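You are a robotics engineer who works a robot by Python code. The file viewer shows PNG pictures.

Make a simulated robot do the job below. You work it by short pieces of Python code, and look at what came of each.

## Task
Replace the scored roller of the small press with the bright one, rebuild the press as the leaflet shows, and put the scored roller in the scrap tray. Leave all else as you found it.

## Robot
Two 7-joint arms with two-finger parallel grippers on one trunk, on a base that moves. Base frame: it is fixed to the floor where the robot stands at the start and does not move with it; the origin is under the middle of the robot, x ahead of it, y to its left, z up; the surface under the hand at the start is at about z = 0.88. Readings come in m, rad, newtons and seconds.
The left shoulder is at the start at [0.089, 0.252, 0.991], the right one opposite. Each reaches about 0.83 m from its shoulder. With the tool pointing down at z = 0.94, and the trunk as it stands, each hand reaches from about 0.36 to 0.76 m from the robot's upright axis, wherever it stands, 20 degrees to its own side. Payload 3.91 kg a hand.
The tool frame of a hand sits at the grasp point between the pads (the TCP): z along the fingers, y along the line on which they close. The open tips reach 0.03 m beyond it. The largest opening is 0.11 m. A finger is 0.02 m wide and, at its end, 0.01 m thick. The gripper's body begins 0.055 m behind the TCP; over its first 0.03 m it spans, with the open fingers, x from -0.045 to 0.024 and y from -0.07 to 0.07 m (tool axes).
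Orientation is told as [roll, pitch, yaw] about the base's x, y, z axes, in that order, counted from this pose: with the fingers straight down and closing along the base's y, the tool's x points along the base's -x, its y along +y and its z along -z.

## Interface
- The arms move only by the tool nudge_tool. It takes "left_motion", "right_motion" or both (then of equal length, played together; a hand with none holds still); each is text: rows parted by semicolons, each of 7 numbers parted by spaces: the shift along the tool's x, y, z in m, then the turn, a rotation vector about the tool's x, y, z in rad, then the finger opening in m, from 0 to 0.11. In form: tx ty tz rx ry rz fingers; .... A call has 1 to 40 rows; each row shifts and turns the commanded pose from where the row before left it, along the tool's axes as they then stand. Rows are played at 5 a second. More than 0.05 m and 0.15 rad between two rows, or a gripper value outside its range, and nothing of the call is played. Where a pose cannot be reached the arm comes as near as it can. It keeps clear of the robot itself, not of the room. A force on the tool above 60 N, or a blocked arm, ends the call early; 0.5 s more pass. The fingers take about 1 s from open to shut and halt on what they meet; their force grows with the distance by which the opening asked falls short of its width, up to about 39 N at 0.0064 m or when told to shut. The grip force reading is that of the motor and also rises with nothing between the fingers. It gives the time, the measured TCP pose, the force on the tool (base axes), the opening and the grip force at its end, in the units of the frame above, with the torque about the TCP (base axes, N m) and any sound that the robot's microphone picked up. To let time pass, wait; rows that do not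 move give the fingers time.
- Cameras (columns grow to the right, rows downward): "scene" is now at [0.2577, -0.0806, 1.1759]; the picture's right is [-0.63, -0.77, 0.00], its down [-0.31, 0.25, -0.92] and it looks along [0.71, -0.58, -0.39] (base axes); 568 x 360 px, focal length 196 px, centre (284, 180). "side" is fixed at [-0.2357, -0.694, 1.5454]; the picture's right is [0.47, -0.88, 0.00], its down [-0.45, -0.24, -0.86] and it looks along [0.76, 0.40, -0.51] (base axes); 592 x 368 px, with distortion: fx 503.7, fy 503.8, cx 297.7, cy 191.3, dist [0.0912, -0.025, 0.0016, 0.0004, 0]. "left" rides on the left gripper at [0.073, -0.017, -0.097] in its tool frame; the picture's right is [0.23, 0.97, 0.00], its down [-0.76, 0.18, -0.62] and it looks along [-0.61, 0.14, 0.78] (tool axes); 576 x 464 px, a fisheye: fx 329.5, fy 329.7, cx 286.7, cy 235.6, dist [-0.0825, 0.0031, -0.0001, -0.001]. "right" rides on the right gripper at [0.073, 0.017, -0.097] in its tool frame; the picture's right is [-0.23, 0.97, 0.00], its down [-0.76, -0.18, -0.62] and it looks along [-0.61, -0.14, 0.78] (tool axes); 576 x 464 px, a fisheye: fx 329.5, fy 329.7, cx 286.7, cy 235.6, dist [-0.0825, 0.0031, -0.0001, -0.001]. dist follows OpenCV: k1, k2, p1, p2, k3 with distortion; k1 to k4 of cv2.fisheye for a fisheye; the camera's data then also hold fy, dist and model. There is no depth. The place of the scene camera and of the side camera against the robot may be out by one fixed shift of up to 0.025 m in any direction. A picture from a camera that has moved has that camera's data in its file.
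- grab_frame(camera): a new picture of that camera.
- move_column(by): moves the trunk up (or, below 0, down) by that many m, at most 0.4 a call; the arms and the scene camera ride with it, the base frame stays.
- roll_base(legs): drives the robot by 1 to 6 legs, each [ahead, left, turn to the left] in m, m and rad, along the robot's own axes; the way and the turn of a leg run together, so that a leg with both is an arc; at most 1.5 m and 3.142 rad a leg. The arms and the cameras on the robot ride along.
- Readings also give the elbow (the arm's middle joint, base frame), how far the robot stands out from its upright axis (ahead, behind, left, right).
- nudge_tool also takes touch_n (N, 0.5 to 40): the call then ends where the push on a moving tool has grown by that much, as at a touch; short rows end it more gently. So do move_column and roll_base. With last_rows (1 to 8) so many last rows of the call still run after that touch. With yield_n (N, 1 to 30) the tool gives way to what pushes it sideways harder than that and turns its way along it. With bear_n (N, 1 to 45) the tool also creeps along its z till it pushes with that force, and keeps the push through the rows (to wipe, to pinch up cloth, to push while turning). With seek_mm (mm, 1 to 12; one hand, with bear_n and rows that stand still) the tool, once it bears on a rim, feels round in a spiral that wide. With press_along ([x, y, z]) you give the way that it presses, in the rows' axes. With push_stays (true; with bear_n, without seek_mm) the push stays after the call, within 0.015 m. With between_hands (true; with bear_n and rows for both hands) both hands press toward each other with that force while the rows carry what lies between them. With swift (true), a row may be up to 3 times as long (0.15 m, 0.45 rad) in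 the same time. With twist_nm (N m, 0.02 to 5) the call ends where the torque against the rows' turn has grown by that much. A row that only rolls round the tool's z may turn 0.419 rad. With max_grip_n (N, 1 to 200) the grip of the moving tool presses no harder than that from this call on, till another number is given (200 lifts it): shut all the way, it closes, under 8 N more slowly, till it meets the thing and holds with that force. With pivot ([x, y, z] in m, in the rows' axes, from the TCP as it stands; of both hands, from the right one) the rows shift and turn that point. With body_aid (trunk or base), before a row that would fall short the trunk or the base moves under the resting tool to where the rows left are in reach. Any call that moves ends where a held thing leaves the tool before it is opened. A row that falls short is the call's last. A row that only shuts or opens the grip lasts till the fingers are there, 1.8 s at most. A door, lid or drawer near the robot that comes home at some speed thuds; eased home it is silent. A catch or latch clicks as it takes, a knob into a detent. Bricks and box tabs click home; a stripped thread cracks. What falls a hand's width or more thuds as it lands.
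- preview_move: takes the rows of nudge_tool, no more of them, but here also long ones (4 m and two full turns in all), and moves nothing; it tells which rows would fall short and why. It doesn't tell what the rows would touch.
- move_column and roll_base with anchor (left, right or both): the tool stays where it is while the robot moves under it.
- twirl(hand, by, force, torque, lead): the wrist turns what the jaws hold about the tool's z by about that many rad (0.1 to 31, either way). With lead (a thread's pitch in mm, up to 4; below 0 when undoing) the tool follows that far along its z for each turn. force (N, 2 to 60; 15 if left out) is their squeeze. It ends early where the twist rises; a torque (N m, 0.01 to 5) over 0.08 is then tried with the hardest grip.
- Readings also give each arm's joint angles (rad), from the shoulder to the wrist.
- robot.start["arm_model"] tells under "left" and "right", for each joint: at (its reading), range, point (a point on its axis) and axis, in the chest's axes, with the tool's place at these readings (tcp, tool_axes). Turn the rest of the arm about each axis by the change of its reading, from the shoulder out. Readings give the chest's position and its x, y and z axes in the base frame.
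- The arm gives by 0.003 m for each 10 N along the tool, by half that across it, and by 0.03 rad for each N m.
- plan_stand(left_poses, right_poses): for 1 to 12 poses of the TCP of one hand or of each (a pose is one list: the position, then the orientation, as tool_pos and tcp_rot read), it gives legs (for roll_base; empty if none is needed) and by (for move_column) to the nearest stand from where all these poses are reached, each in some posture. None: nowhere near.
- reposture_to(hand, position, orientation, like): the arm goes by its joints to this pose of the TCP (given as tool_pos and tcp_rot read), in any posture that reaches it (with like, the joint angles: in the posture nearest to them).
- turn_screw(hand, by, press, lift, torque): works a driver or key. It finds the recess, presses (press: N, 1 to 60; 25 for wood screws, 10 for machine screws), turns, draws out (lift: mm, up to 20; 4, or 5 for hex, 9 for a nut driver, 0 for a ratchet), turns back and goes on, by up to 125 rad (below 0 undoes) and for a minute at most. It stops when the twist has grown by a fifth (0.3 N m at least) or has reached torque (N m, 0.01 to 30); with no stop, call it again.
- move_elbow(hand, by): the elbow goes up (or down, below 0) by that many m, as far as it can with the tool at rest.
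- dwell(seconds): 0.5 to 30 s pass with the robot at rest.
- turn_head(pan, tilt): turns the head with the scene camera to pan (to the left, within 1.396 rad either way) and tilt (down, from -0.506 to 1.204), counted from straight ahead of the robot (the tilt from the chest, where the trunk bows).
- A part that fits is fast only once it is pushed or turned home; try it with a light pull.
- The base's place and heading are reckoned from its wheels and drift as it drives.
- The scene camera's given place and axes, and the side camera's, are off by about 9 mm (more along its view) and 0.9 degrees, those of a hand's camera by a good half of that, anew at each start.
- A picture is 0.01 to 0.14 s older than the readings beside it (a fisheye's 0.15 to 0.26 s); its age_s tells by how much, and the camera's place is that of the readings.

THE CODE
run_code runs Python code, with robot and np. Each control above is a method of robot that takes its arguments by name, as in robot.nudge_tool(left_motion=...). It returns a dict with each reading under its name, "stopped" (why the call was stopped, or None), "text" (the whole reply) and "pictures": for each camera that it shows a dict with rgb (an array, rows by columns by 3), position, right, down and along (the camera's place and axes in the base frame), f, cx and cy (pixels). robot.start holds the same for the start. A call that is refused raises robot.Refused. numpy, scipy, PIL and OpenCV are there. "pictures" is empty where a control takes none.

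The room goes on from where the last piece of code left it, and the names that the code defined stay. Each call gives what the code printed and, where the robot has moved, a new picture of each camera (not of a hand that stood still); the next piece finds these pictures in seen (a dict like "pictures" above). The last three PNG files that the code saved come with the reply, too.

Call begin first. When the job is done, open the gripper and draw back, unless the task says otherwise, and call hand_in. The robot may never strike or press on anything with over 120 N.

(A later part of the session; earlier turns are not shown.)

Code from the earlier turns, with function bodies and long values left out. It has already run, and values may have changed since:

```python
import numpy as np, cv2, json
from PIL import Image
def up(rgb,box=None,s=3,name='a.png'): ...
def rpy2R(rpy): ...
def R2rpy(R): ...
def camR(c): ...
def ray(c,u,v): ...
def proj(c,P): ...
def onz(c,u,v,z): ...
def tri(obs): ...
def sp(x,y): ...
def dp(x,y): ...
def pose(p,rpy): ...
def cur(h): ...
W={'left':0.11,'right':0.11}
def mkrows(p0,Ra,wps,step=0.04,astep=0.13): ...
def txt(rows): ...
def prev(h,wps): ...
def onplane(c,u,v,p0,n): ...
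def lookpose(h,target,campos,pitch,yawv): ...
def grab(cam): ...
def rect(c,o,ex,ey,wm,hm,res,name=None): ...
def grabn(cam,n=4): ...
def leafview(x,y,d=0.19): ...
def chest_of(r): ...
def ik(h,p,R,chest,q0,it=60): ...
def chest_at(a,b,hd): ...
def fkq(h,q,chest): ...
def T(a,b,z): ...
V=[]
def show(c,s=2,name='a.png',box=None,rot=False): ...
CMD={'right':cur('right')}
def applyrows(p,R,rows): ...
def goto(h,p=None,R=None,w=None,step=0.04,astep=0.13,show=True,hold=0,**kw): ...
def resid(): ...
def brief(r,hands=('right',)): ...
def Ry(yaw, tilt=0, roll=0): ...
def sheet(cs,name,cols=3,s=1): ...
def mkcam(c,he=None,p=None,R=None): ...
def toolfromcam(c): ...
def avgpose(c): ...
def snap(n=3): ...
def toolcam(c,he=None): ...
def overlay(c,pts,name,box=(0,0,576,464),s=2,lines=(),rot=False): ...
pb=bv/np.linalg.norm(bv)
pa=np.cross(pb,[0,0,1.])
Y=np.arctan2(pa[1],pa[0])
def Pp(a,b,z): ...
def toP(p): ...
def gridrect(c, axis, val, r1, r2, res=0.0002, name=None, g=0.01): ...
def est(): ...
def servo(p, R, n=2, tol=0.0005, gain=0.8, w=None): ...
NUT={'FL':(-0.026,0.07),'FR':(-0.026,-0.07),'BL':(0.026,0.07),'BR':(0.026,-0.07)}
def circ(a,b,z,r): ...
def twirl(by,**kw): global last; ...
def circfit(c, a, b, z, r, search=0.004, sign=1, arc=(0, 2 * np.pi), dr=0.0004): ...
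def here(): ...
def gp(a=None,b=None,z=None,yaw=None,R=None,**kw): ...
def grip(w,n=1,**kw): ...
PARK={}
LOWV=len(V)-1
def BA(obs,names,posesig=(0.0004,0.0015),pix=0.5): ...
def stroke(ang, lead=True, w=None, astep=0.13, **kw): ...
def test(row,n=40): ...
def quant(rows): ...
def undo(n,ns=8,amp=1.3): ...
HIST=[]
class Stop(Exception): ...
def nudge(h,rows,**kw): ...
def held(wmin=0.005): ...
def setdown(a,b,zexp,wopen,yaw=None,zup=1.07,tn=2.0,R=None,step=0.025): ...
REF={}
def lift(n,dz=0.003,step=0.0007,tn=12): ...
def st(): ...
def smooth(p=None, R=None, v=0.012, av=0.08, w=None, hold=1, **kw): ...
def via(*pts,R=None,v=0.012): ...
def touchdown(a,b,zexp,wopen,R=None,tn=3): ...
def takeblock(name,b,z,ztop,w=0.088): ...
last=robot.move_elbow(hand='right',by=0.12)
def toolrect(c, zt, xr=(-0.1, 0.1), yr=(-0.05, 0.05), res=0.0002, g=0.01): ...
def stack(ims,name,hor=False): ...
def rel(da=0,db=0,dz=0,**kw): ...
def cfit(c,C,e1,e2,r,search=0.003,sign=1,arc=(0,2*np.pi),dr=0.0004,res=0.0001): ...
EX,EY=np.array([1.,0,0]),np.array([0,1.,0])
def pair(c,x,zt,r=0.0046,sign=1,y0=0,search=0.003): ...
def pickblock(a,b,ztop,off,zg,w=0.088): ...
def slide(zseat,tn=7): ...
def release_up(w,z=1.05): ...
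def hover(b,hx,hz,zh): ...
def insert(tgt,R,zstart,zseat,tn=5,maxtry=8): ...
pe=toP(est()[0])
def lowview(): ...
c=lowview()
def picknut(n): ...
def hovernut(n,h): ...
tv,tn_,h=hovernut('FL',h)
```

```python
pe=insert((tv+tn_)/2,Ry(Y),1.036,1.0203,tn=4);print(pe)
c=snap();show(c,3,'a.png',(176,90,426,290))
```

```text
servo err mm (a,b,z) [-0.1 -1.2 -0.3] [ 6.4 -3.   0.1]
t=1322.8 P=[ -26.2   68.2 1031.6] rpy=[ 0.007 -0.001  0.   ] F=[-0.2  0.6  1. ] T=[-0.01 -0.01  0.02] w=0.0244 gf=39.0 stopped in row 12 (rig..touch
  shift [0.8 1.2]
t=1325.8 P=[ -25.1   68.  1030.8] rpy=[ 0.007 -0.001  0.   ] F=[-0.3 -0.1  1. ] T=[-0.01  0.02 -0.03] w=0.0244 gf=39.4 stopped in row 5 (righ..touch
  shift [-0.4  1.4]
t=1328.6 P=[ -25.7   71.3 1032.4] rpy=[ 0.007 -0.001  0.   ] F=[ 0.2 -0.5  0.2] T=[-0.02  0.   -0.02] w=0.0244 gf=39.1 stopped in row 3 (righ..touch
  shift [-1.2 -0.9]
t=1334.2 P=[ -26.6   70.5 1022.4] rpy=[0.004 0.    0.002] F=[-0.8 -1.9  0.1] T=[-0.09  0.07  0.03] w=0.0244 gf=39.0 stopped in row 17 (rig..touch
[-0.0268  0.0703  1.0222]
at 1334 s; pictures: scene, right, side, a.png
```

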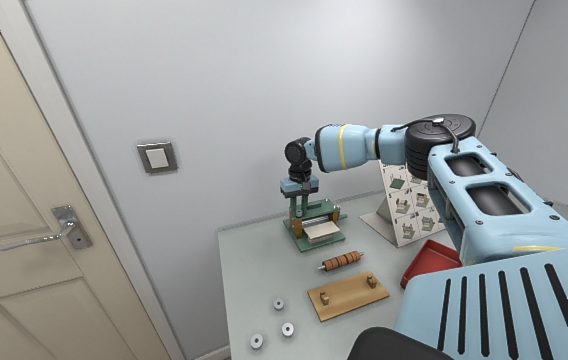

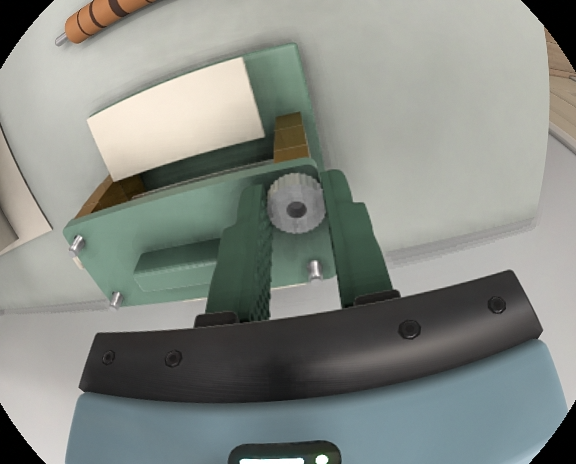

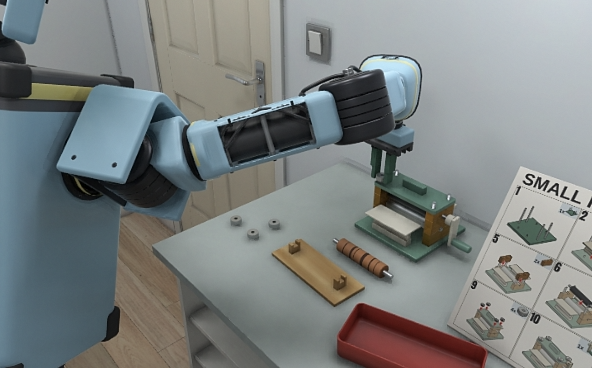

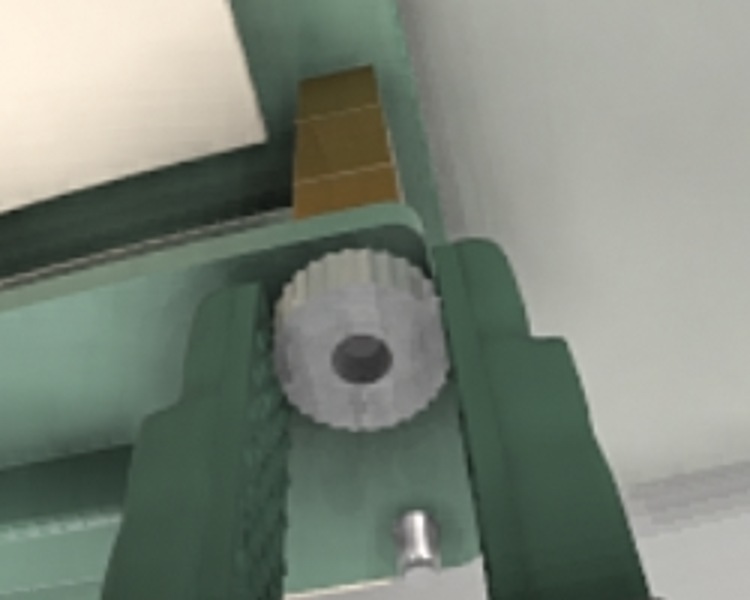

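```python
PITCH=0.00125
def yawnow(): return R2rpy(CMD['right'][1])[2]-Y
def recenter(n,z=None):
    # tracked command back onto the stud's axis, upright
    pe,Re=est();yw=R2rpy(Re)[2];p=Pp(*NUT[n],toP(pe)[2] if z is None else z)
    CMD['right']=(pe,Re);goto('right',p,Ry(yw),hold=1,show=False)
def nuttop(n):
    c=snap(2);best=None
    a,b=NUT[n];h,q=cfit(c,Pp(a,b,1.0),pa,pb,0.0045,search=0.004)
    o=c['position'];d=h-o;k=((Pp(a,b,0)-o)[:2]@d[:2])/(d[:2]@d[:2]);return round(float((o+k*d)[2])*1000,1),c
print(nuttop('FL')[0])
rel(dz=-0.001,step=0.0005,hold=1)
stroke(-1.3,w=0.0,astep=0.08,twist_nm=0.2);st()
for k in range(3):
    grip(0.038,n=0);stroke(2.6,lead=False,w=0.038,astep=0.3)
    grip(0.0,n=0,max_grip_n=18);rel(dz=-0.0004,step=0.0005,hold=0)
    stroke(-2.6,w=0.0,astep=0.1,twist_nm=0.2);st();print(nuttop('FL')[0],here())
    if last['stopped']:break
```

```text
1002.0
t=1338.6 P=[ -26.5   71.  1022.1] rpy=[ 0.003  0.001 -1.306] F=[-0.1 -1.4  3.2] T=[-0.09 -0.01 -0.03] w=0.0244 gf=38.8
t=1348.7 P=[ -25.9   70.4 1020.8] rpy=[ 0.002  0.002 -1.299] F=[-1.3 -2.4  0. ] T=[-0.06  0.01  0.07] w=0.0246 gf=15.2
1002.1 [-0.0268  0.0717  1.02  ]
t=1359.0 P=[ -27.2   68.6 1020.1] rpy=[ 0.005  0.001 -1.307] F=[ 1.1 -3.6  1.7] T=[-0.08  0.   -0.02] w=0.0247 gf=18.3
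1003.0 [-0.0268  0.0717  1.0191]
t=1369.6 P=[ -27.1   70.2 1019.6] rpy=[ 0.003 -0.001 -1.303] F=[ 3.2 -0.4  0. ] T=[0.02 0.04 0.03] w=0.0248 gf=18.8
1001.3 [-0.0268  0.0717  1.0182]
at 1370 s; pictures: scene, right, side
```

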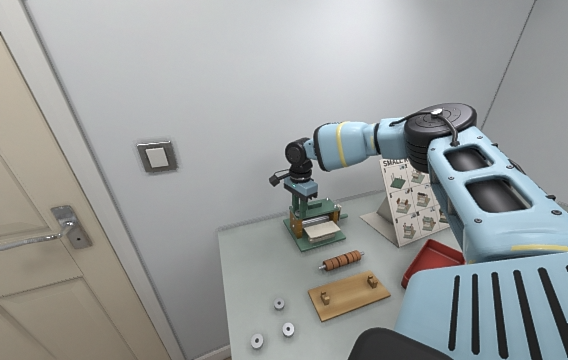

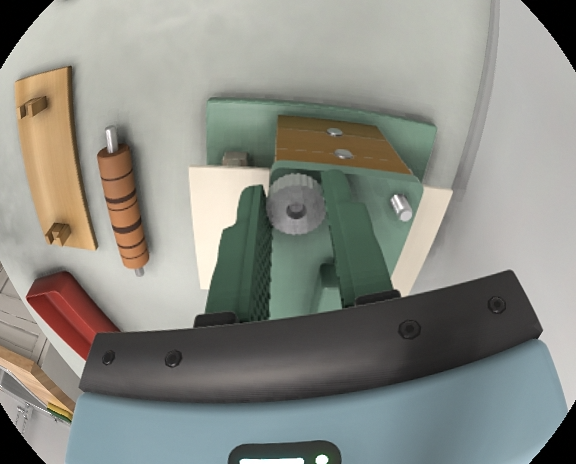

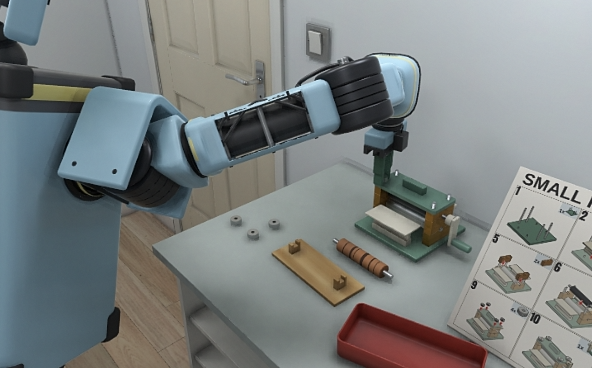

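```python
z0=here()[2];rel(dz=0.004,step=0.0005,touch_n=4);st()
gp(*NUT['FL'],1.0195,step=0.001,hold=1);st()
def screw(n,nmax,zmin=1.0175):
    tot=0
    for k in range(nmax):
        grip(0.038,n=0);stroke(1.3-yawnow(),lead=False,w=0.038,astep=0.3)
        gp(*NUT[n],max(here()[2],zmin),yaw=Y+1.3,hold=0)
        grip(0.0,n=0,max_grip_n=18)
        stroke(-2.6,w=0.0,astep=0.08,twist_nm=0.18);st();tot+=1.3-yawnow()
        if last['stopped']:break
    print('turned',tot);return tot
screw('FL',6);c=snap();show(c,3,'a.png',(176,90,426,290))
```

```text
t=1371.4 P=[ -27.1   70.2 1019.6] rpy=[ 0.003 -0.001 -1.303] F=[-1.1 -1.1 -0.5] T=[0.   0.02 0.01] w=0.0248 gf=19.1 stopped in row 7 (righ..touch
t=1372.1 P=[ -27.1   70.2 1019.6] rpy=[ 0.003  0.001 -1.302] F=[-1.4  1.4 -0.3] T=[0.04 0.05 0.  ] w=0.0248 gf=18.6
t=1383.6 P=[ -26.8   70.8 1019.3] rpy=[ 0.     0.005 -1.297] F=[-2.2  2.8 -0.3] T=[-0.    0.03  0.03] w=0.0248 gf=18.4
t=1395.6 P=[ -27.    71.2 1017.5] rpy=[ 0.004  0.01  -1.298] F=[-2.8  4.3 -0.6] T=[0.04 0.01 0.05] w=0.0245 gf=18.5
t=1407.5 P=[ -28.7   71.7 1017.5] rpy=[ 0.006  0.008 -1.291] F=[-0.9  5.6  0. ] T=[0.06 0.01 0.  ] w=0.0242 gf=14.9
t=1421.5 P=[ -26.6   70.8 1017.4] rpy=[ 0.007  0.008 -0.775] F=[ 0.4 -0.1 -1.6] T=[ 0.01  0.06 -0.11] w=0.0247 gf=19.3 stopped in row 27 (right hand): the torque grew by the amount asked; the commanded pose is now the measured one
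turned 9.87401155107337
at 1422 s; pictures: scene, right, side, a.png
```

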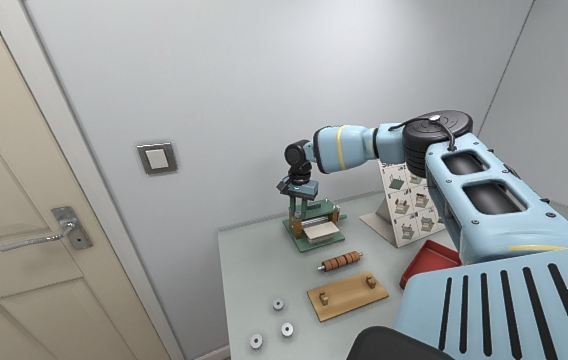

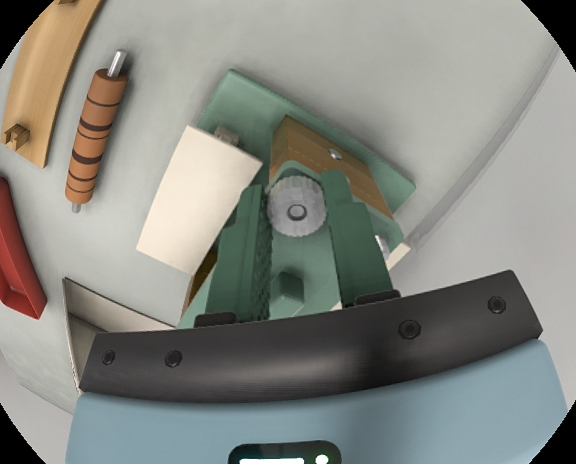

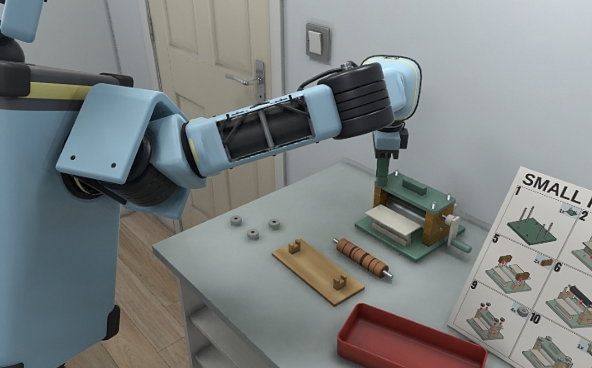

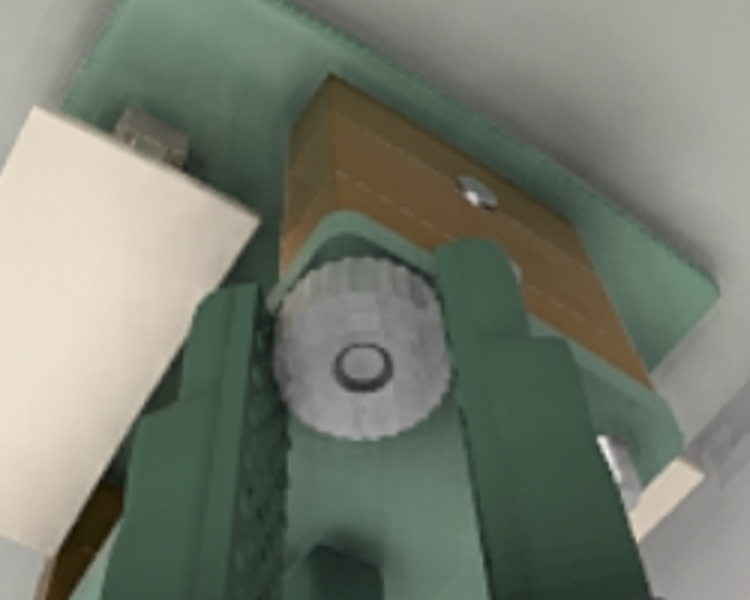

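```python
def snug(tq=0.28,nmax=25):
    grip(0.0,n=0,max_grip_n=25);out=[]
    for i in range(nmax):
        r=nudge('right',[[0,0,0,0,0,0.008,0.0]]+[[0]*6+[0.0]]*2)
        t=r['right_torque'][2];out.append((round(r['right_tcp_rot'][2]-Y,3),t))
        if 'heard' in r['text']: st()
        if t>=tq:break
    print(out);grip(0.038);st()
snug()
```

```text
[(np.float64(-0.772), 0.12), (np.float64(-0.777), 0.15), (np.float64(-0.787), 0.11), (np.float64(-0.794), 0.15), (np.float64(-0.801), 0.12), (np.float64(-0.81), 0.09), (np.float64(-0.818), 0.13), (np.float64(-0.825), 0.14), (np.float64(-0.831), 0.15), (np.float64(-0.849), 0.17), (np.float64(-0.852), 0.1), (np.float64(-0.859), 0.13), (np.float64(-0.866), 0.1), (np.float64(-0.871), 0.12), (np.float64(-0.88), 0.13), (np.float64(-0.894), 0.14), (np.float64(-0.9), 0.15), (np.float64(-0.905), 0.01), (np.float64(-0.913), 0.18), (np.float64(-0.921), 0.09), (np.float64(-0.936), 0.11), (np.float64(-0.941), 0.1), (np.float64(-0.947), 0.1), (np.float64(-0.952), 0.24), (np.float64(-0.968), 0.08)]
t=1440.7 P=[ -26.5   71.  1017.4] rpy=[ 0.006  0.004 -0.97 ] F=[-0. -0. -0.] T=[-0.01 -0.   -0.02] w=0.0385 gf=0.1
at 1441 s; pictures: scene, right, side
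```

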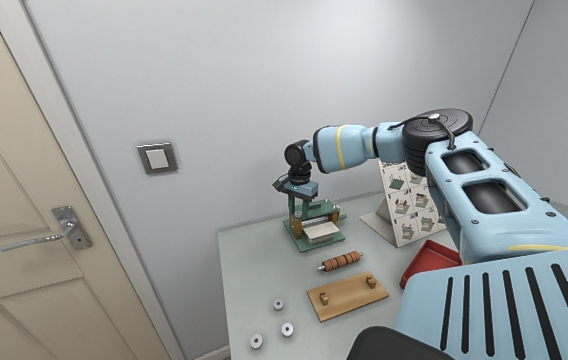

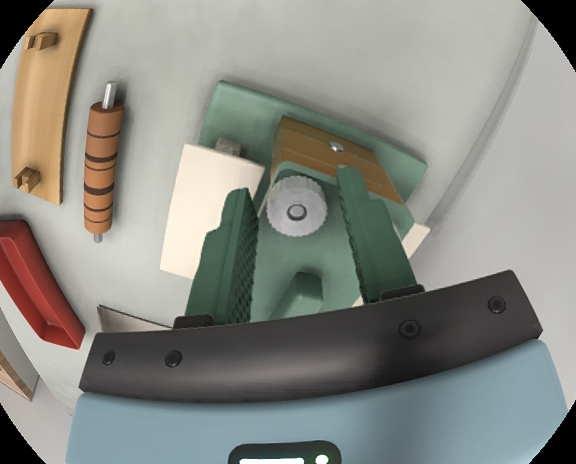

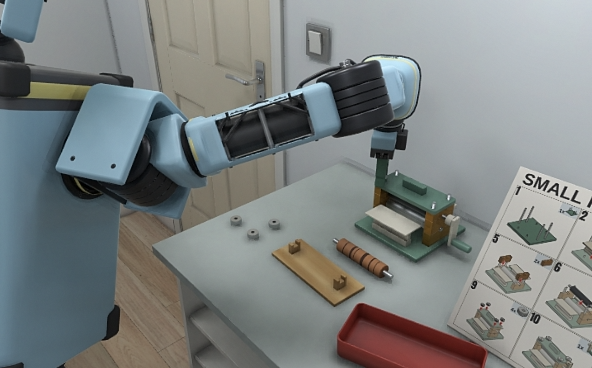

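```python
def knurl(c):
    tc=toolcam(c);hz=c['tp'][2]-0.998;h,q=cfit(tc,[0,0,0.0195],EX,EY,0.0045,search=0.003)
    t=np.linspace(-0.7,0.9,320);zs=np.linspace(0.0015,0.0085,40)
    G=h+0.0128*np.stack([np.cos(t),np.sin(t),0*t],1)[None]+zs[:,None,None]*np.array([0,0,1.])
    uv=proj(tc,G).astype(np.float32);g=cv2.remap(c['rgb'].astype(np.float32).mean(2),uv[...,0],uv[...,1],cv2.INTER_CUBIC)
    g=g-cv2.GaussianBlur(g,(0,0),sigmaX=20,sigmaY=0.1);return g
gp(*NUT['FL'],1.0175,yaw=Y+0.2,hold=1);grip(0.0,max_grip_n=200);st()
ims=[knurl(snap(5))]
for i in range(8):
    r=nudge('right',[[0,0,0,0,0,0.01,0.0]]*3);print(round(r['right_tcp_rot'][2]-Y,3),r['right_torque'][2],r['stopped'],'heard' in r['text'],end=' | ')
    t=r['right_torque'][2]
    r=nudge('right',[[0]*6+[0.0]]*2);print(r['right_torque'][2])
    ims.append(knurl(snap(5)))
    if t>0.45:break
Image.fromarray(np.clip(np.vstack(ims)*8+128,0,255).astype(np.uint8)).resize((960,len(ims)*100)).save('a.png')
```

```text
t=1444.5 P=[ -25.6   70.4 1016.3] rpy=[0.    0.    0.207] F=[ 1.9  1.3 -0.3] T=[ 0.04 -0.03  0.  ] w=0.0243 gf=39.1
0.177 0.13 None False | 0.1
0.155 0.19 None False | 0.12
0.128 0.19 None False | 0.12
0.095 0.18 None False | 0.11
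0.069 0.25 None False | 0.12
0.029 0.11 None False | 0.08
0.004 0.27 None False | 0.12
-0.024 0.24 None False | 0.1
at 1456 s; pictures: scene, right, side, a.png
```

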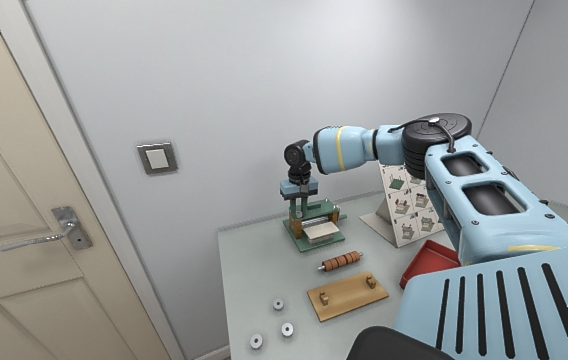

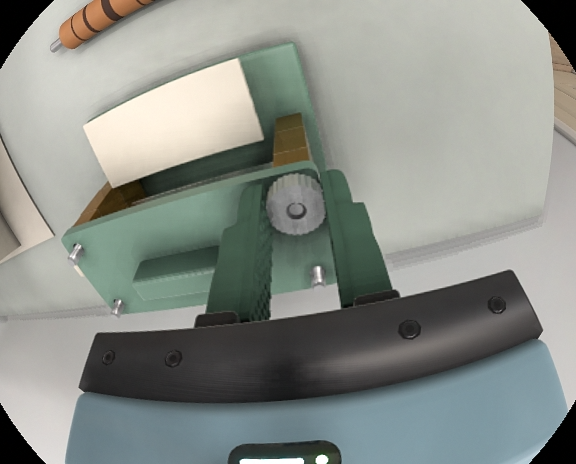

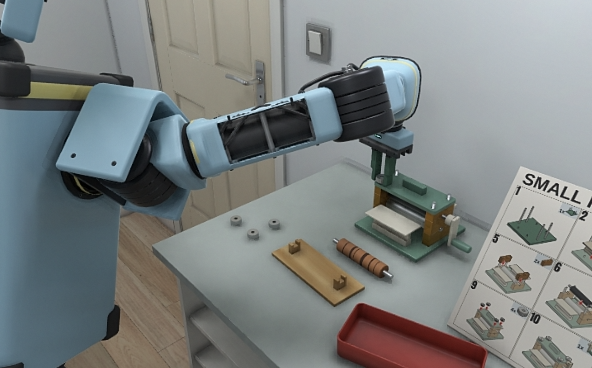

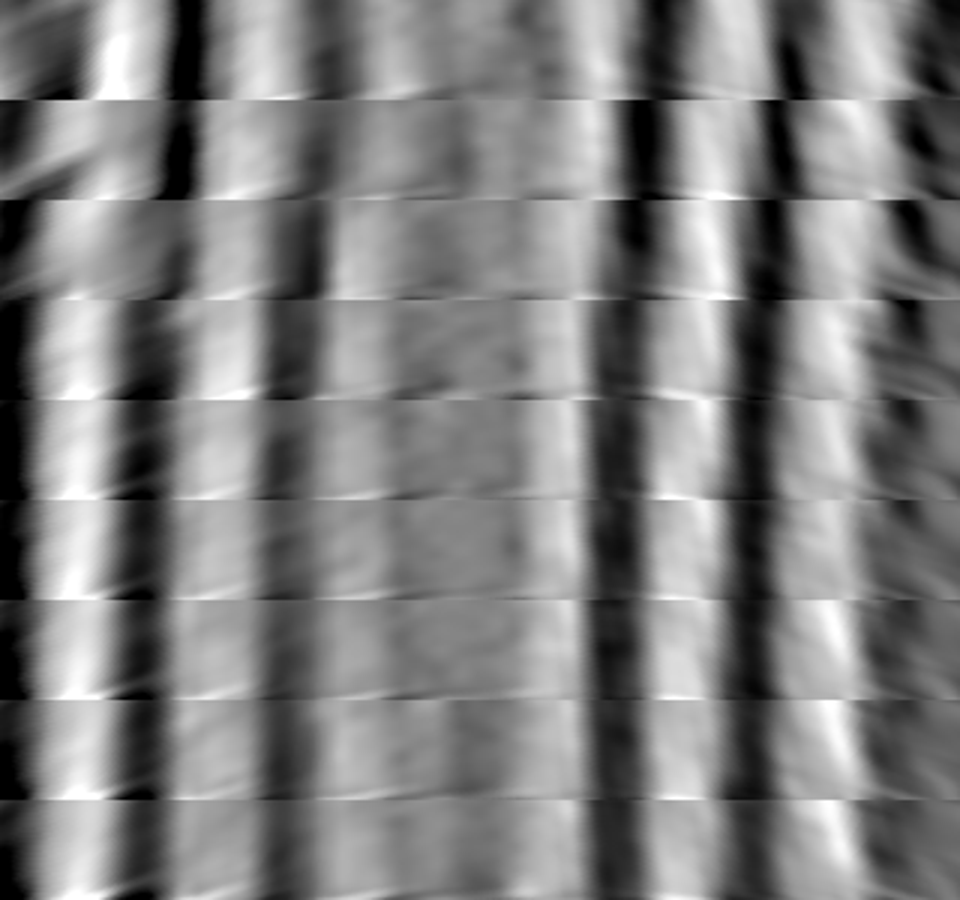

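```python
print([(t.split('\n')[0],[l for l in t.split('\n') if 'heard' in l]) for t in HIST if 'heard' in t])
for i in range(3):
    last=robot.dwell(seconds=1.5);print(last['right_torque'])
c=snap(6);c_o=mkcam(V[12]);print(toP(c_o['tp']),toP(c['tp']),c_o['w'])
stack([Image.fromarray(k['rgb']).crop((256,165,336,245)).resize((640,640),Image.BICUBIC) for k in (c_o,c)],'a.png',True)
```

```text
[('clock: 624.8', ['heard: thud'])]
[0.01, 0.0, 0.06]
[0.04, -0.03, 0.04]
[-0.02, -0.05, 0.07]
[-0.026   0.0704  1.016 ] [-0.0258  0.0702  1.0167] 0.0248
at 1460 s; pictures: scene, side, a.png
```

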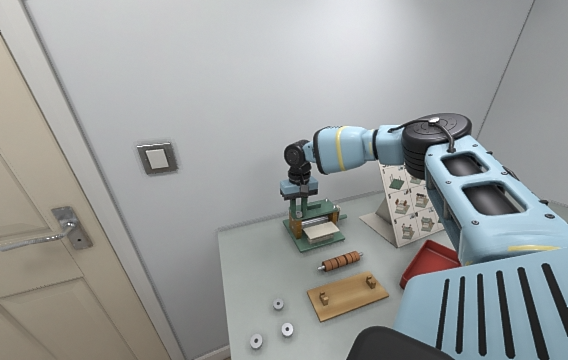

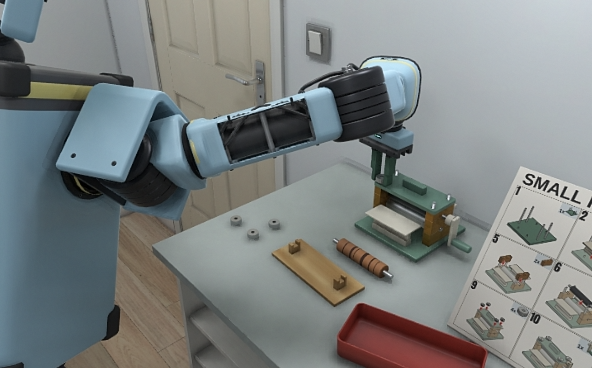

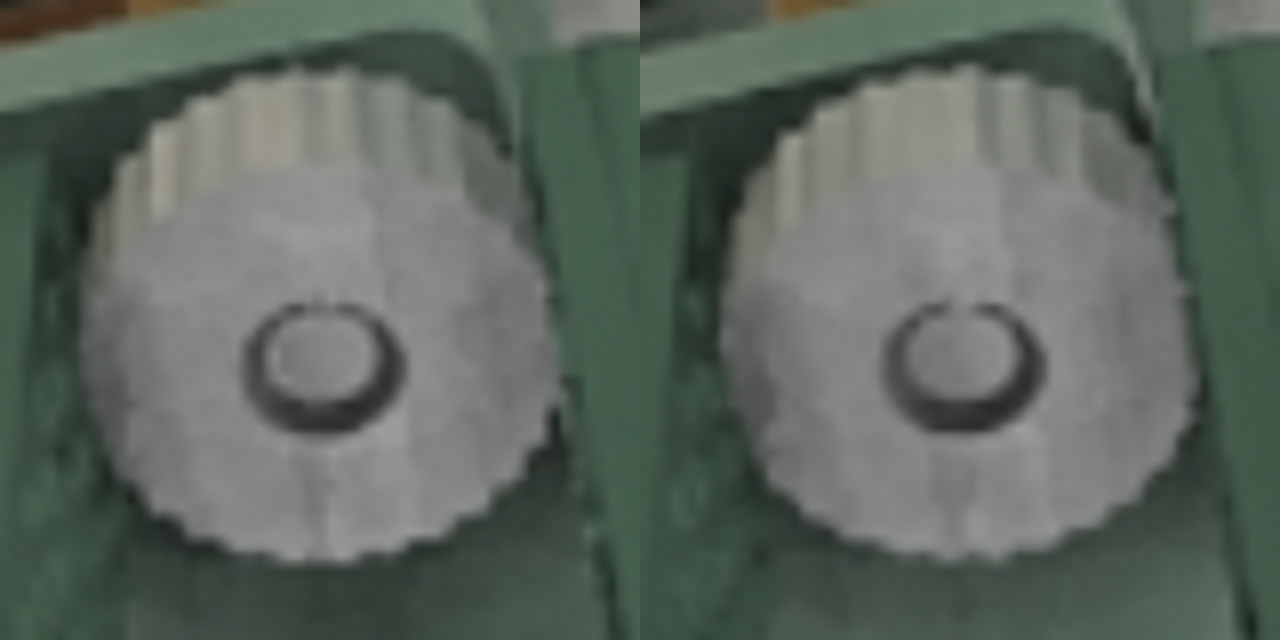

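```python
r=twirl(1.5,force=20,lead=1.25,torque=0.3);HIST.append(r['text'])
c=snap(6)
stack([Image.fromarray(k['rgb']).crop((256,165,336,245)).resize((640,640),Image.BICUBIC) for k in (c_o,c)],'a.png',True)
```

```text
t=1472.0 stop=the twist at the wrist rose to the torque asked for
 p=[ 0.725  -0.4075  1.017 ] rpy=[ 0.     0.004 -0.888] F=[-0.02, -0.12, 0.32] T=[-0.04, 0.01, 0.0] w=0.0387 gf=0.1 res=[-0.5 -0.5  0.2 -0.1 -0.5 -0.5]
 EXTRA: fingers rolled: 0.297 | strokes: 2
at 1472 s; pictures: scene, right, side, a.png
```

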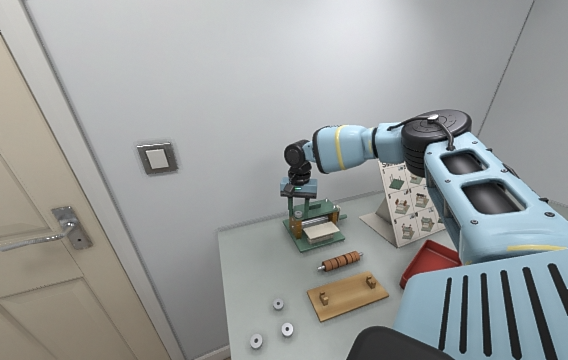

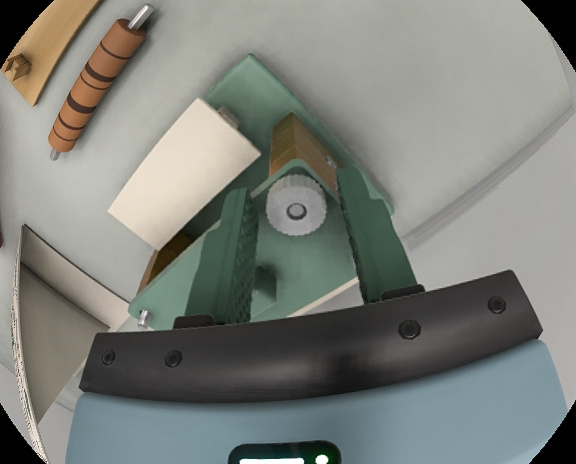

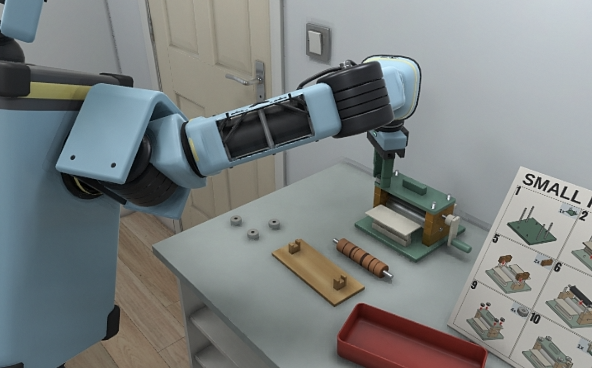

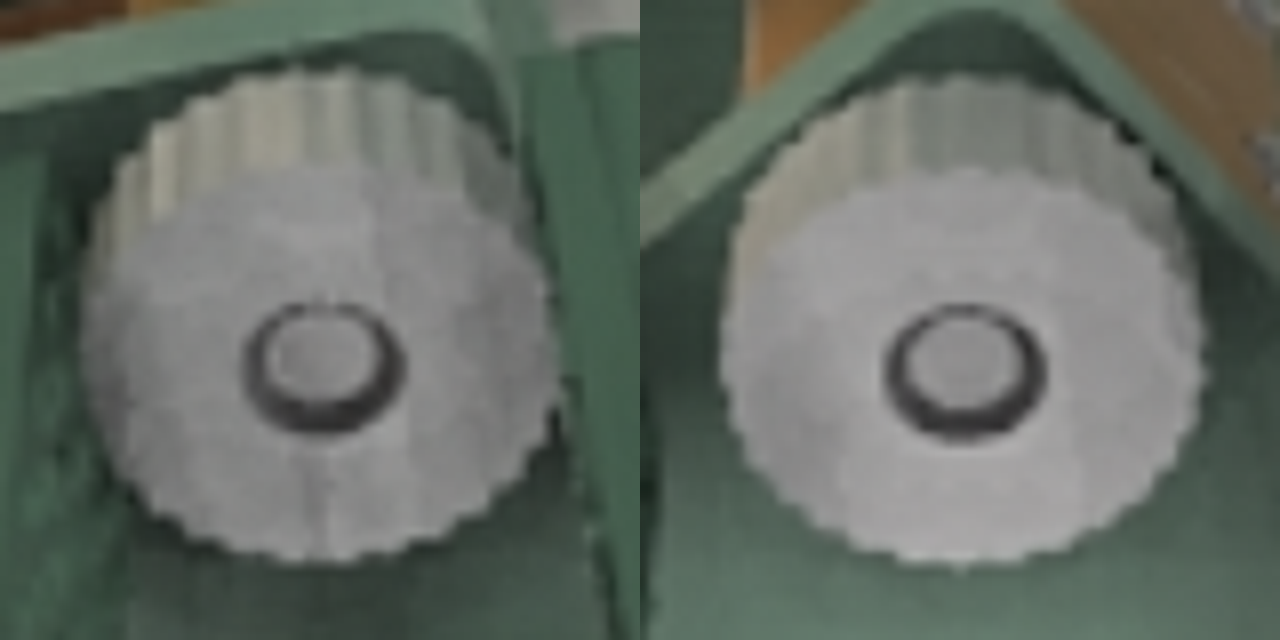

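```python
W['right']=0.039
smooth(Pp(*NUT['FL'],1.06),v=0.008)
h=picknut('BR');tv,tn_,h=hovernut('BR',h)
pe=insert((tv+tn_)/2,Ry(Y),1.037,1.0215,tn=4);print(pe)
c=snap();show(c,3,'b.png',(176,90,426,290))
```

```text
nut at [-0.2858  0.2094  0.894 ] 8.132486
servo err mm (a,b,z) [-0.3  0.2 -0.4] [-3.6  1.5  3.2]
t=1486.0 P=[-285.7  208.7  911.8] rpy=[-0.003  0.     0.003] F=[ 0.1 -0.  -0. ] T=[ 0.03  0.   -0.02] w=0.0242 gf=38.9
in hand [-0.3307 -0.1679 18.0897] 6.4772983
servo err mm (a,b,z) [ 0.1 -0.  -1. ] [ 2.5  8.  -5.3]
hole [-0.3911 -0.1765 18.0897] 6.112097 stud [ 0.828   0.1369 59.4804] 4.852123
by view [ 0.0245 -0.0696] by model [ 0.0256 -0.0698]
servo err mm (a,b,z) [-0.5 -0.9 -0.4] [-3.6  1.1  4. ]
t=1508.6 P=[  25.3  -70.5 1022. ] rpy=[-0.001  0.001  0.004] F=[ 1.2  2.1 -0.1] T=[ 0.07  0.02 -0.01] w=0.0242 gf=39.0
t=1509.9 P=[  25.4  -70.6 1022. ] rpy=[-0.001 -0.001  0.004] F=[1.8 2.3 0.1] T=[ 0.02  0.01 -0.02] w=0.0242 gf=39.1 stopped in row 4 (righ..touch
[ 0.0253 -0.0706  1.0216]
at 1510 s; pictures: scene, right, side, a.png, b.png
```

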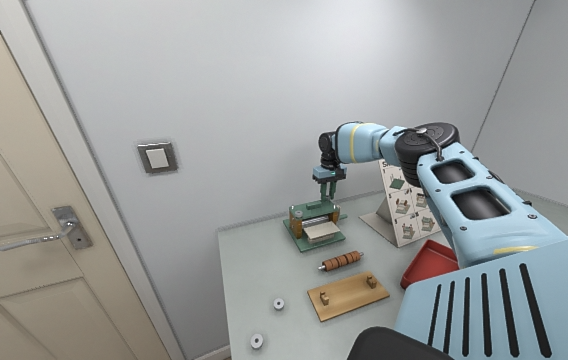

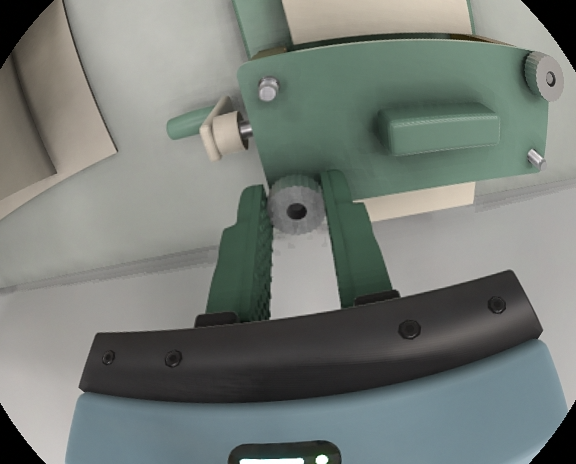

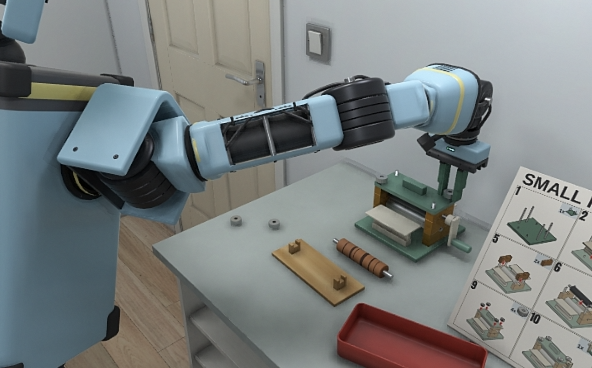

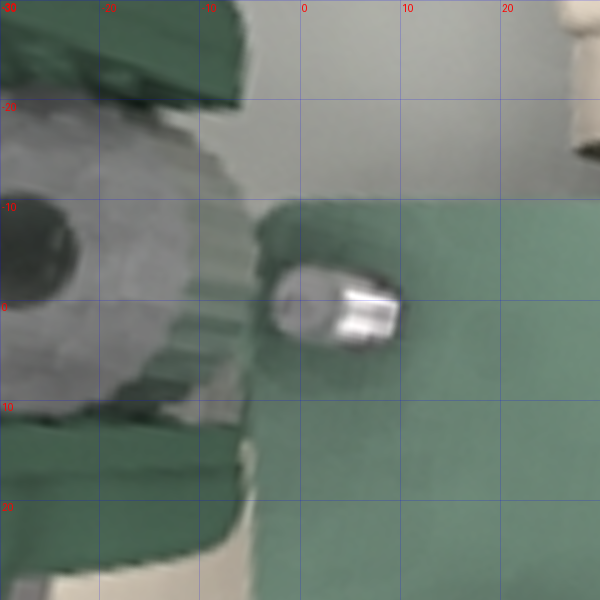

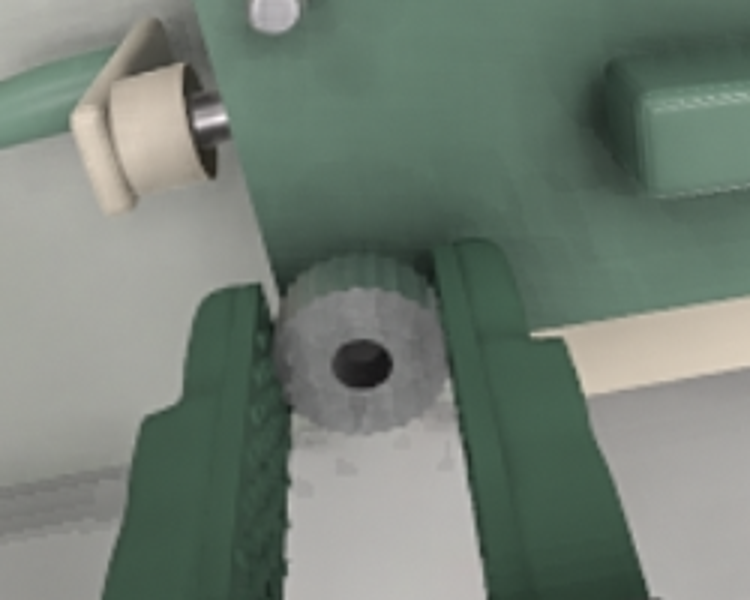

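```python
def screwon(n):
    rel(dz=-0.001,step=0.0005,hold=1)
    stroke(-1.3,w=0.0,astep=0.08,twist_nm=0.2);st();tot=-yawnow()
    if last['stopped']:raise Stop('early twist')
    for k in range(9):
        grip(0.038,n=0);stroke(1.3-yawnow(),lead=False,w=0.038,astep=0.3)
        grip(0.0,n=0,max_grip_n=18)
        if k<3: rel(dz=-0.0004,step=0.0005,hold=0)
        global PITCH;PITCH=0.00125 if here()[2]>1.0170 else 0.0
        stroke(-2.6,w=0.0,astep=0.08,twist_nm=0.18);st();tot+=1.3-yawnow()
        if last['stopped']:break
    PITCH=0.00125;print('turned',tot);return tot
def finish(n):
    grip(0.038,n=0,max_grip_n=200);gp(*NUT[n],1.0175,yaw=Y,hold=1);servo(Pp(*NUT[n],1.0175),Ry(Y),n=2)
    r=twirl(1.0,force=20,lead=1.25,torque=0.3);HIST.append(r['text']);c=snap(6)
    stack([Image.fromarray(k['rgb']).crop((256,165,336,245)).resize((480,480),Image.BICUBIC) for k in (c_o,c)],'a.png',True);return r
tot=screwon('BR')
if last['stopped'] and tot>15: finish('BR')
```

```text
t=1514.2 P=[  26.1  -69.6 1020.6] rpy=[ 0.001 -0.003 -1.294] F=[3.8 2.  1.7] T=[-0.01  0.04  0.06] w=0.0242 gf=39.1
t=1526.4 P=[  25.6  -69.5 1020.2] rpy=[ 0.001 -0.003 -1.297] F=[4.9 2.1 1.5] T=[ 0.01 -0.01  0.07] w=0.0247 gf=14.9
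t=1538.3 P=[  25.6  -70.3 1019.2] rpy=[ 0.001  0.    -1.294] F=[2.1 4.  1.1] T=[0.   0.1  0.02] w=0.0248 gf=15.4
t=1550.4 P=[  26.2  -68.6 1017.7] rpy=[ 0.004  0.003 -1.288] F=[2.4 4.7 0.6] T=[-0.04  0.04  0.04] w=0.0247 gf=18.3
t=1562.1 P=[  26.4  -70.  1017.8] rpy=[ 0.006  0.    -1.29 ] F=[6.  1.4 1.3] T=[-0.    0.06  0.04] w=0.0243 gf=15.2
t=1573.7 P=[  24.4  -69.4 1017.2] rpy=[ 0.005  0.    -1.291] F=[4.  3.6 1.4] T=[0.02 0.09 0.02] w=0.0246 gf=19.0
t=1588.4 P=[  25.5  -68.3 1016.5] rpy=[ 0.    -0.001 -1.285] F=[ 1.5  1.2 -0.5] T=[ 0.04 -0.01  0.05] w=0.0244 gf=18.7
t=1601.3 P=[  25.4  -70.  1016.8] rpy=[ 0.004 -0.002 -0.801] F=[ 0.7 -0.2  0. ] T=[ 0.04 -0.01 -0.11] w=0.0245 gf=18.7 stopped in row 28 (right hand): the torque grew by the amount asked; the commanded pose is now the measured one
turned 19.00042218776774
servo err mm (a,b,z) [-0.7 -0.1 -0.6] [-1.8  0.9 -1.4]
t=1619.2 stop=None
 p=[ 0.7225 -0.5568  1.0176] rpy=[ 0.003 -0.003 -0.688] F=[-0.15, -0.18, -0.04] T=[0.02, -0.02, 0.03] w=0.0394 gf=0.0 res=[ 0.6  0.2  0.6  0.9 -0.6  0.9]
 EXTRA: fingers rolled: 0.995 | strokes: 2
at 1619 s; pictures: scene, right, side, a.png
```

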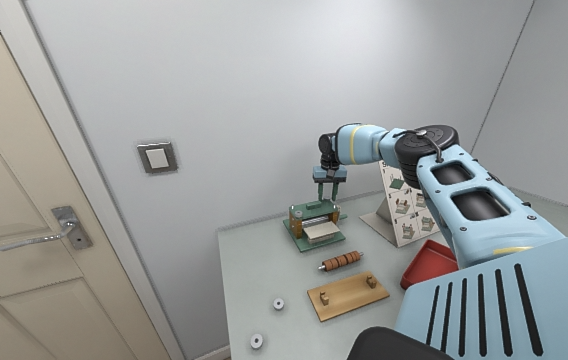

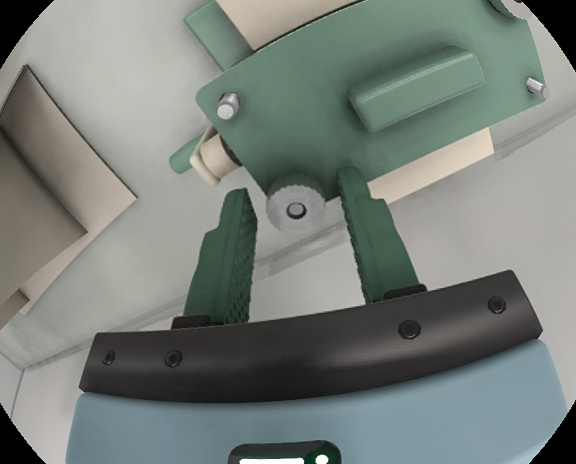

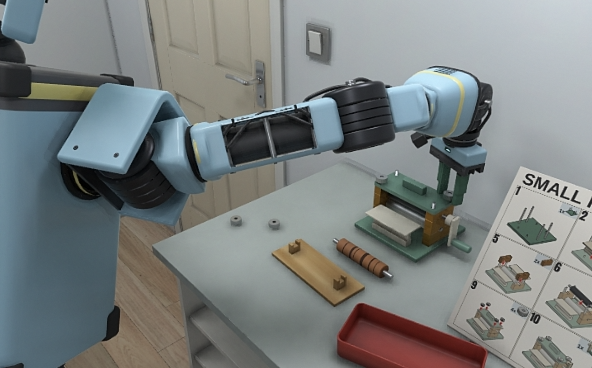

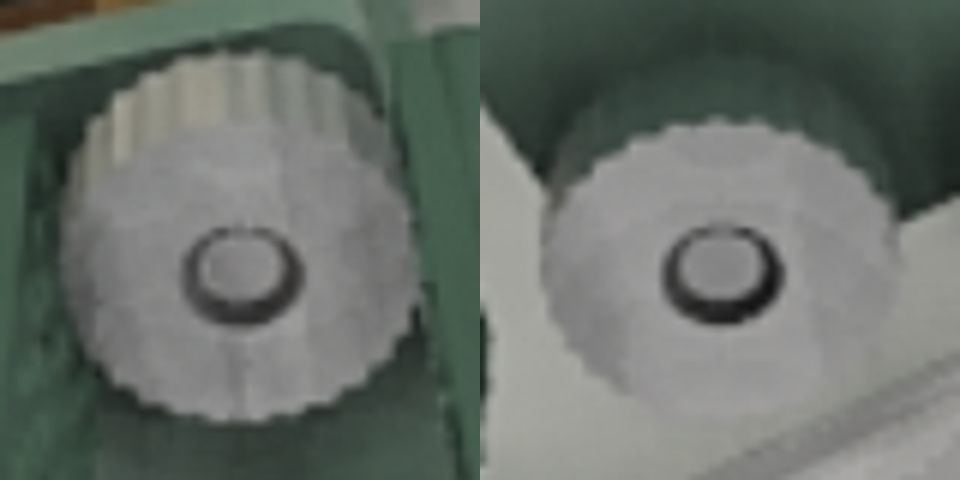

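```python
print([(t.split('\n')[0],[l for l in t.split('\n') if 'heard' in l]) for t in HIST if 'heard' in t])
W['right']=0.039
gp(*NUT['BR'],1.017,yaw=Y+0.1,hold=1);grip(0.0,max_grip_n=200);st()
def probe(n,d=0.01,k=3,lim=0.4):
    ims=[knurl(snap(5))]
    for i in range(n):
        r=nudge('right',[[0,0,0,0,0,d,0.0]]*k);print(round(r['right_tcp_rot'][2]-Y,3),r['right_torque'][2],r['stopped'],'heard' in r['text'],end=' | ')
        t=r['right_torque'][2]
        r=nudge('right',[[0]*6+[0.0]]*2);print(r['right_torque'][2])
        ims.append(knurl(snap(5)))
        if abs(t)>lim:break
    Image.fromarray(np.clip(np.vstack(ims)*12+128,0,255).astype(np.uint8)).resize((960,len(ims)*80)).save('a.png')
probe(5)
```

```text
[('clock: 624.8', ['heard: thud'])]
t=1621.4 P=[  26.1  -70.1 1016.7] rpy=[-0.006 -0.001  0.104] F=[ 0.4 -0.2  0.3] T=[-0.05 -0.04  0.03] w=0.0247 gf=39.7
0.078 0.23 None False | 0.09
0.054 0.32 None False | 0.13
0.023 0.28 None False | 0.19
-0.01 0.26 None False | 0.14
-0.039 0.29 None False | 0.15
at 1628 s; pictures: scene, right, side, a.png
```

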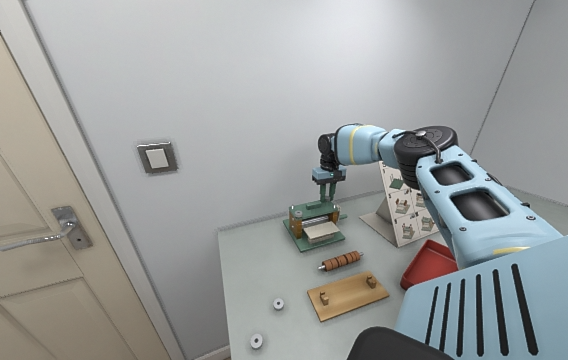

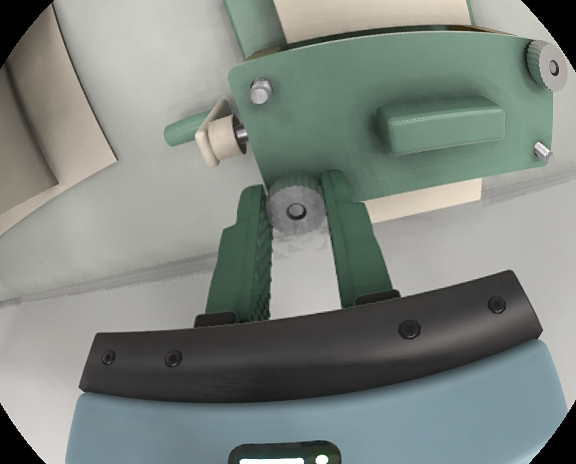

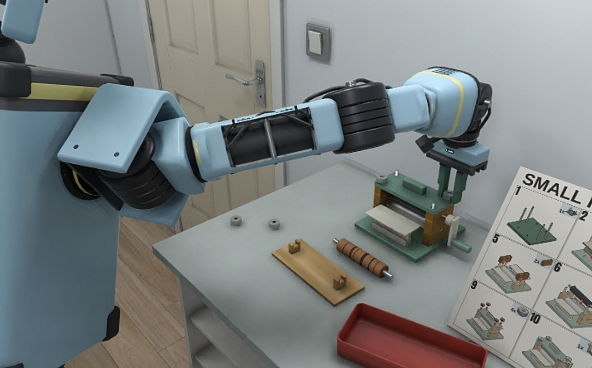

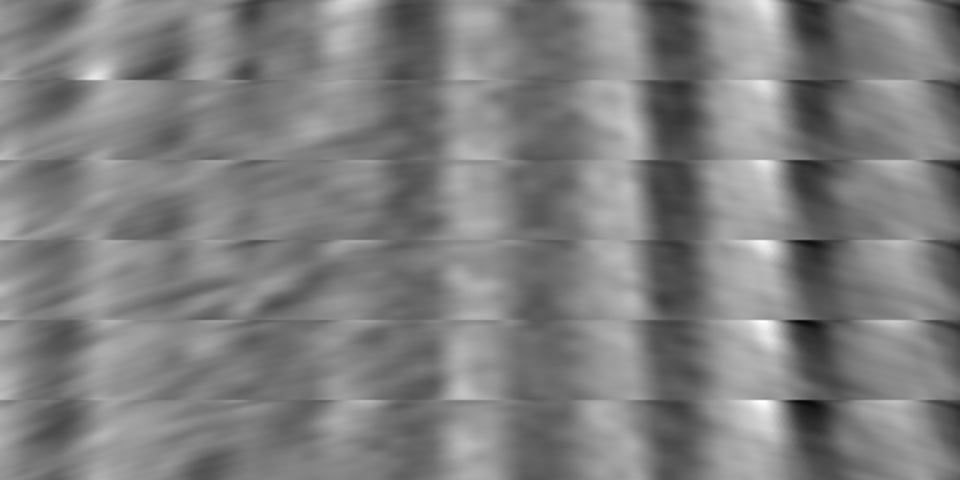

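```python
grip(0.039);smooth(Pp(*NUT['BR'],1.06),v=0.008)
h=picknut('FR');tv,tn_,h=hovernut('FR',h)
pe=insert((tv+2*tn_)/3,Ry(Y),1.037,1.0215,tn=4);print(pe)
if pe[2]>1.025 or pe[2]<1.019: raise Stop('height')
tot=screwon('FR')
c=snap(4);stack([Image.fromarray(k['rgb']).crop((256,165,336,245)).resize((480,480),Image.BICUBIC) for k in (c_o,c)],'a.png',True)
```

```text
nut at [-0.2257  0.2096  0.894 ] 7.511172
servo err mm (a,b,z) [-0.1 -0.8 -0.6] [-4.   6.5 -5.1]
t=1643.3 P=[-225.6  208.9  911.6] rpy=[-0.005  0.005 -0.005] F=[-0.4  0.3 -0.3] T=[ 0.01 -0.02 -0.04] w=0.0244 gf=39.1
in hand [-1.0442 -0.1885 17.868 ] 6.3710694
servo err mm (a,b,z) [-1.2 -0.6  0.2] [5.7 1.3 2.3]
hole [-1.0921 -0.1947 17.868 ] 6.411521 stud [-0.6016 -0.4693 60.6929] 5.2231903
by view [-0.0287 -0.0707] by model [-0.0271 -0.0698]
servo err mm (a,b,z) [-1.1 -0.4  0.2] [2.9 3.8 4. ]
t=1665.1 P=[ -27.6  -69.5 1022.3] rpy=[0.    0.006 0.003] F=[-0.9  0.1 -0.3] T=[ 0.03 -0.02 -0.04] w=0.0244 gf=38.8
t=1666.3 P=[ -27.6  -69.4 1022.3] rpy=[0.    0.006 0.003] F=[ 0.1 -1.   1. ] T=[ 0.01 -0.01  0.  ] w=0.0244 gf=38.3 stopped in row 4 (righ..touch
[-0.0279 -0.0693  1.022 ]
t=1670.8 P=[ -27.2  -68.2 1021.3] rpy=[-0.001 -0.001 -1.303] F=[ 5.   2.6 -0.9] T=[ 0.19 -0.08  0.06] w=0.0244 gf=38.1
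t=1682.5 P=[ -26.4  -71.  1019.8] rpy=[-0.001 -0.003 -1.294] F=[ 3.9 -2.3  1.5] T=[-0.06 -0.18  0.02] w=0.0244 gf=14.9
t=1694.1 P=[ -28.1  -68.6 1019.9] rpy=[ 0.     0.001 -1.289] F=[ 5.1  1.9 -0.3] T=[-0.02  0.05  0.05] w=0.0246 gf=15.7
t=1705.9 P=[ -25.7  -69.8 1018. ] rpy=[ 0.     0.    -1.288] F=[ 3.3 -0.7  1.2] T=[-0.    0.03  0.01] w=0.0246 gf=18.2
t=1717.0 P=[ -26.8  -69.9 1017.4] rpy=[ 0.002 -0.001 -1.288] F=[7.4 1.  0.3] T=[-0.02  0.01  0.06] w=0.0247 gf=15.4
t=1729.0 P=[ -28.3  -70.7 1017.7] rpy=[ 0.001 -0.003 -1.292] F=[ 3.4 -1.5  0.2] T=[-0.02  0.01  0.03] w=0.0246 gf=15.5
t=1740.5 P=[ -25.   -68.9 1016.4] rpy=[ 0.     0.    -1.287] F=[ 6.9  1.1 -0.2] T=[-0.06 -0.14  0.05] w=0.0246 gf=15.4
t=1755.4 P=[ -26.2  -70.6 1015.6] rpy=[ 0.001 -0.001 -1.265] F=[ 2.6  0.3 -0.1] T=[-0.03 -0.09 -0.03] w=0.0248 gf=18.8 stopped in row 33 (right hand): the torque grew by the amount asked; the commanded pose is now the measured one
turned 19.464950392840574
at 1755 s; pictures: scene, right, side, a.png
```

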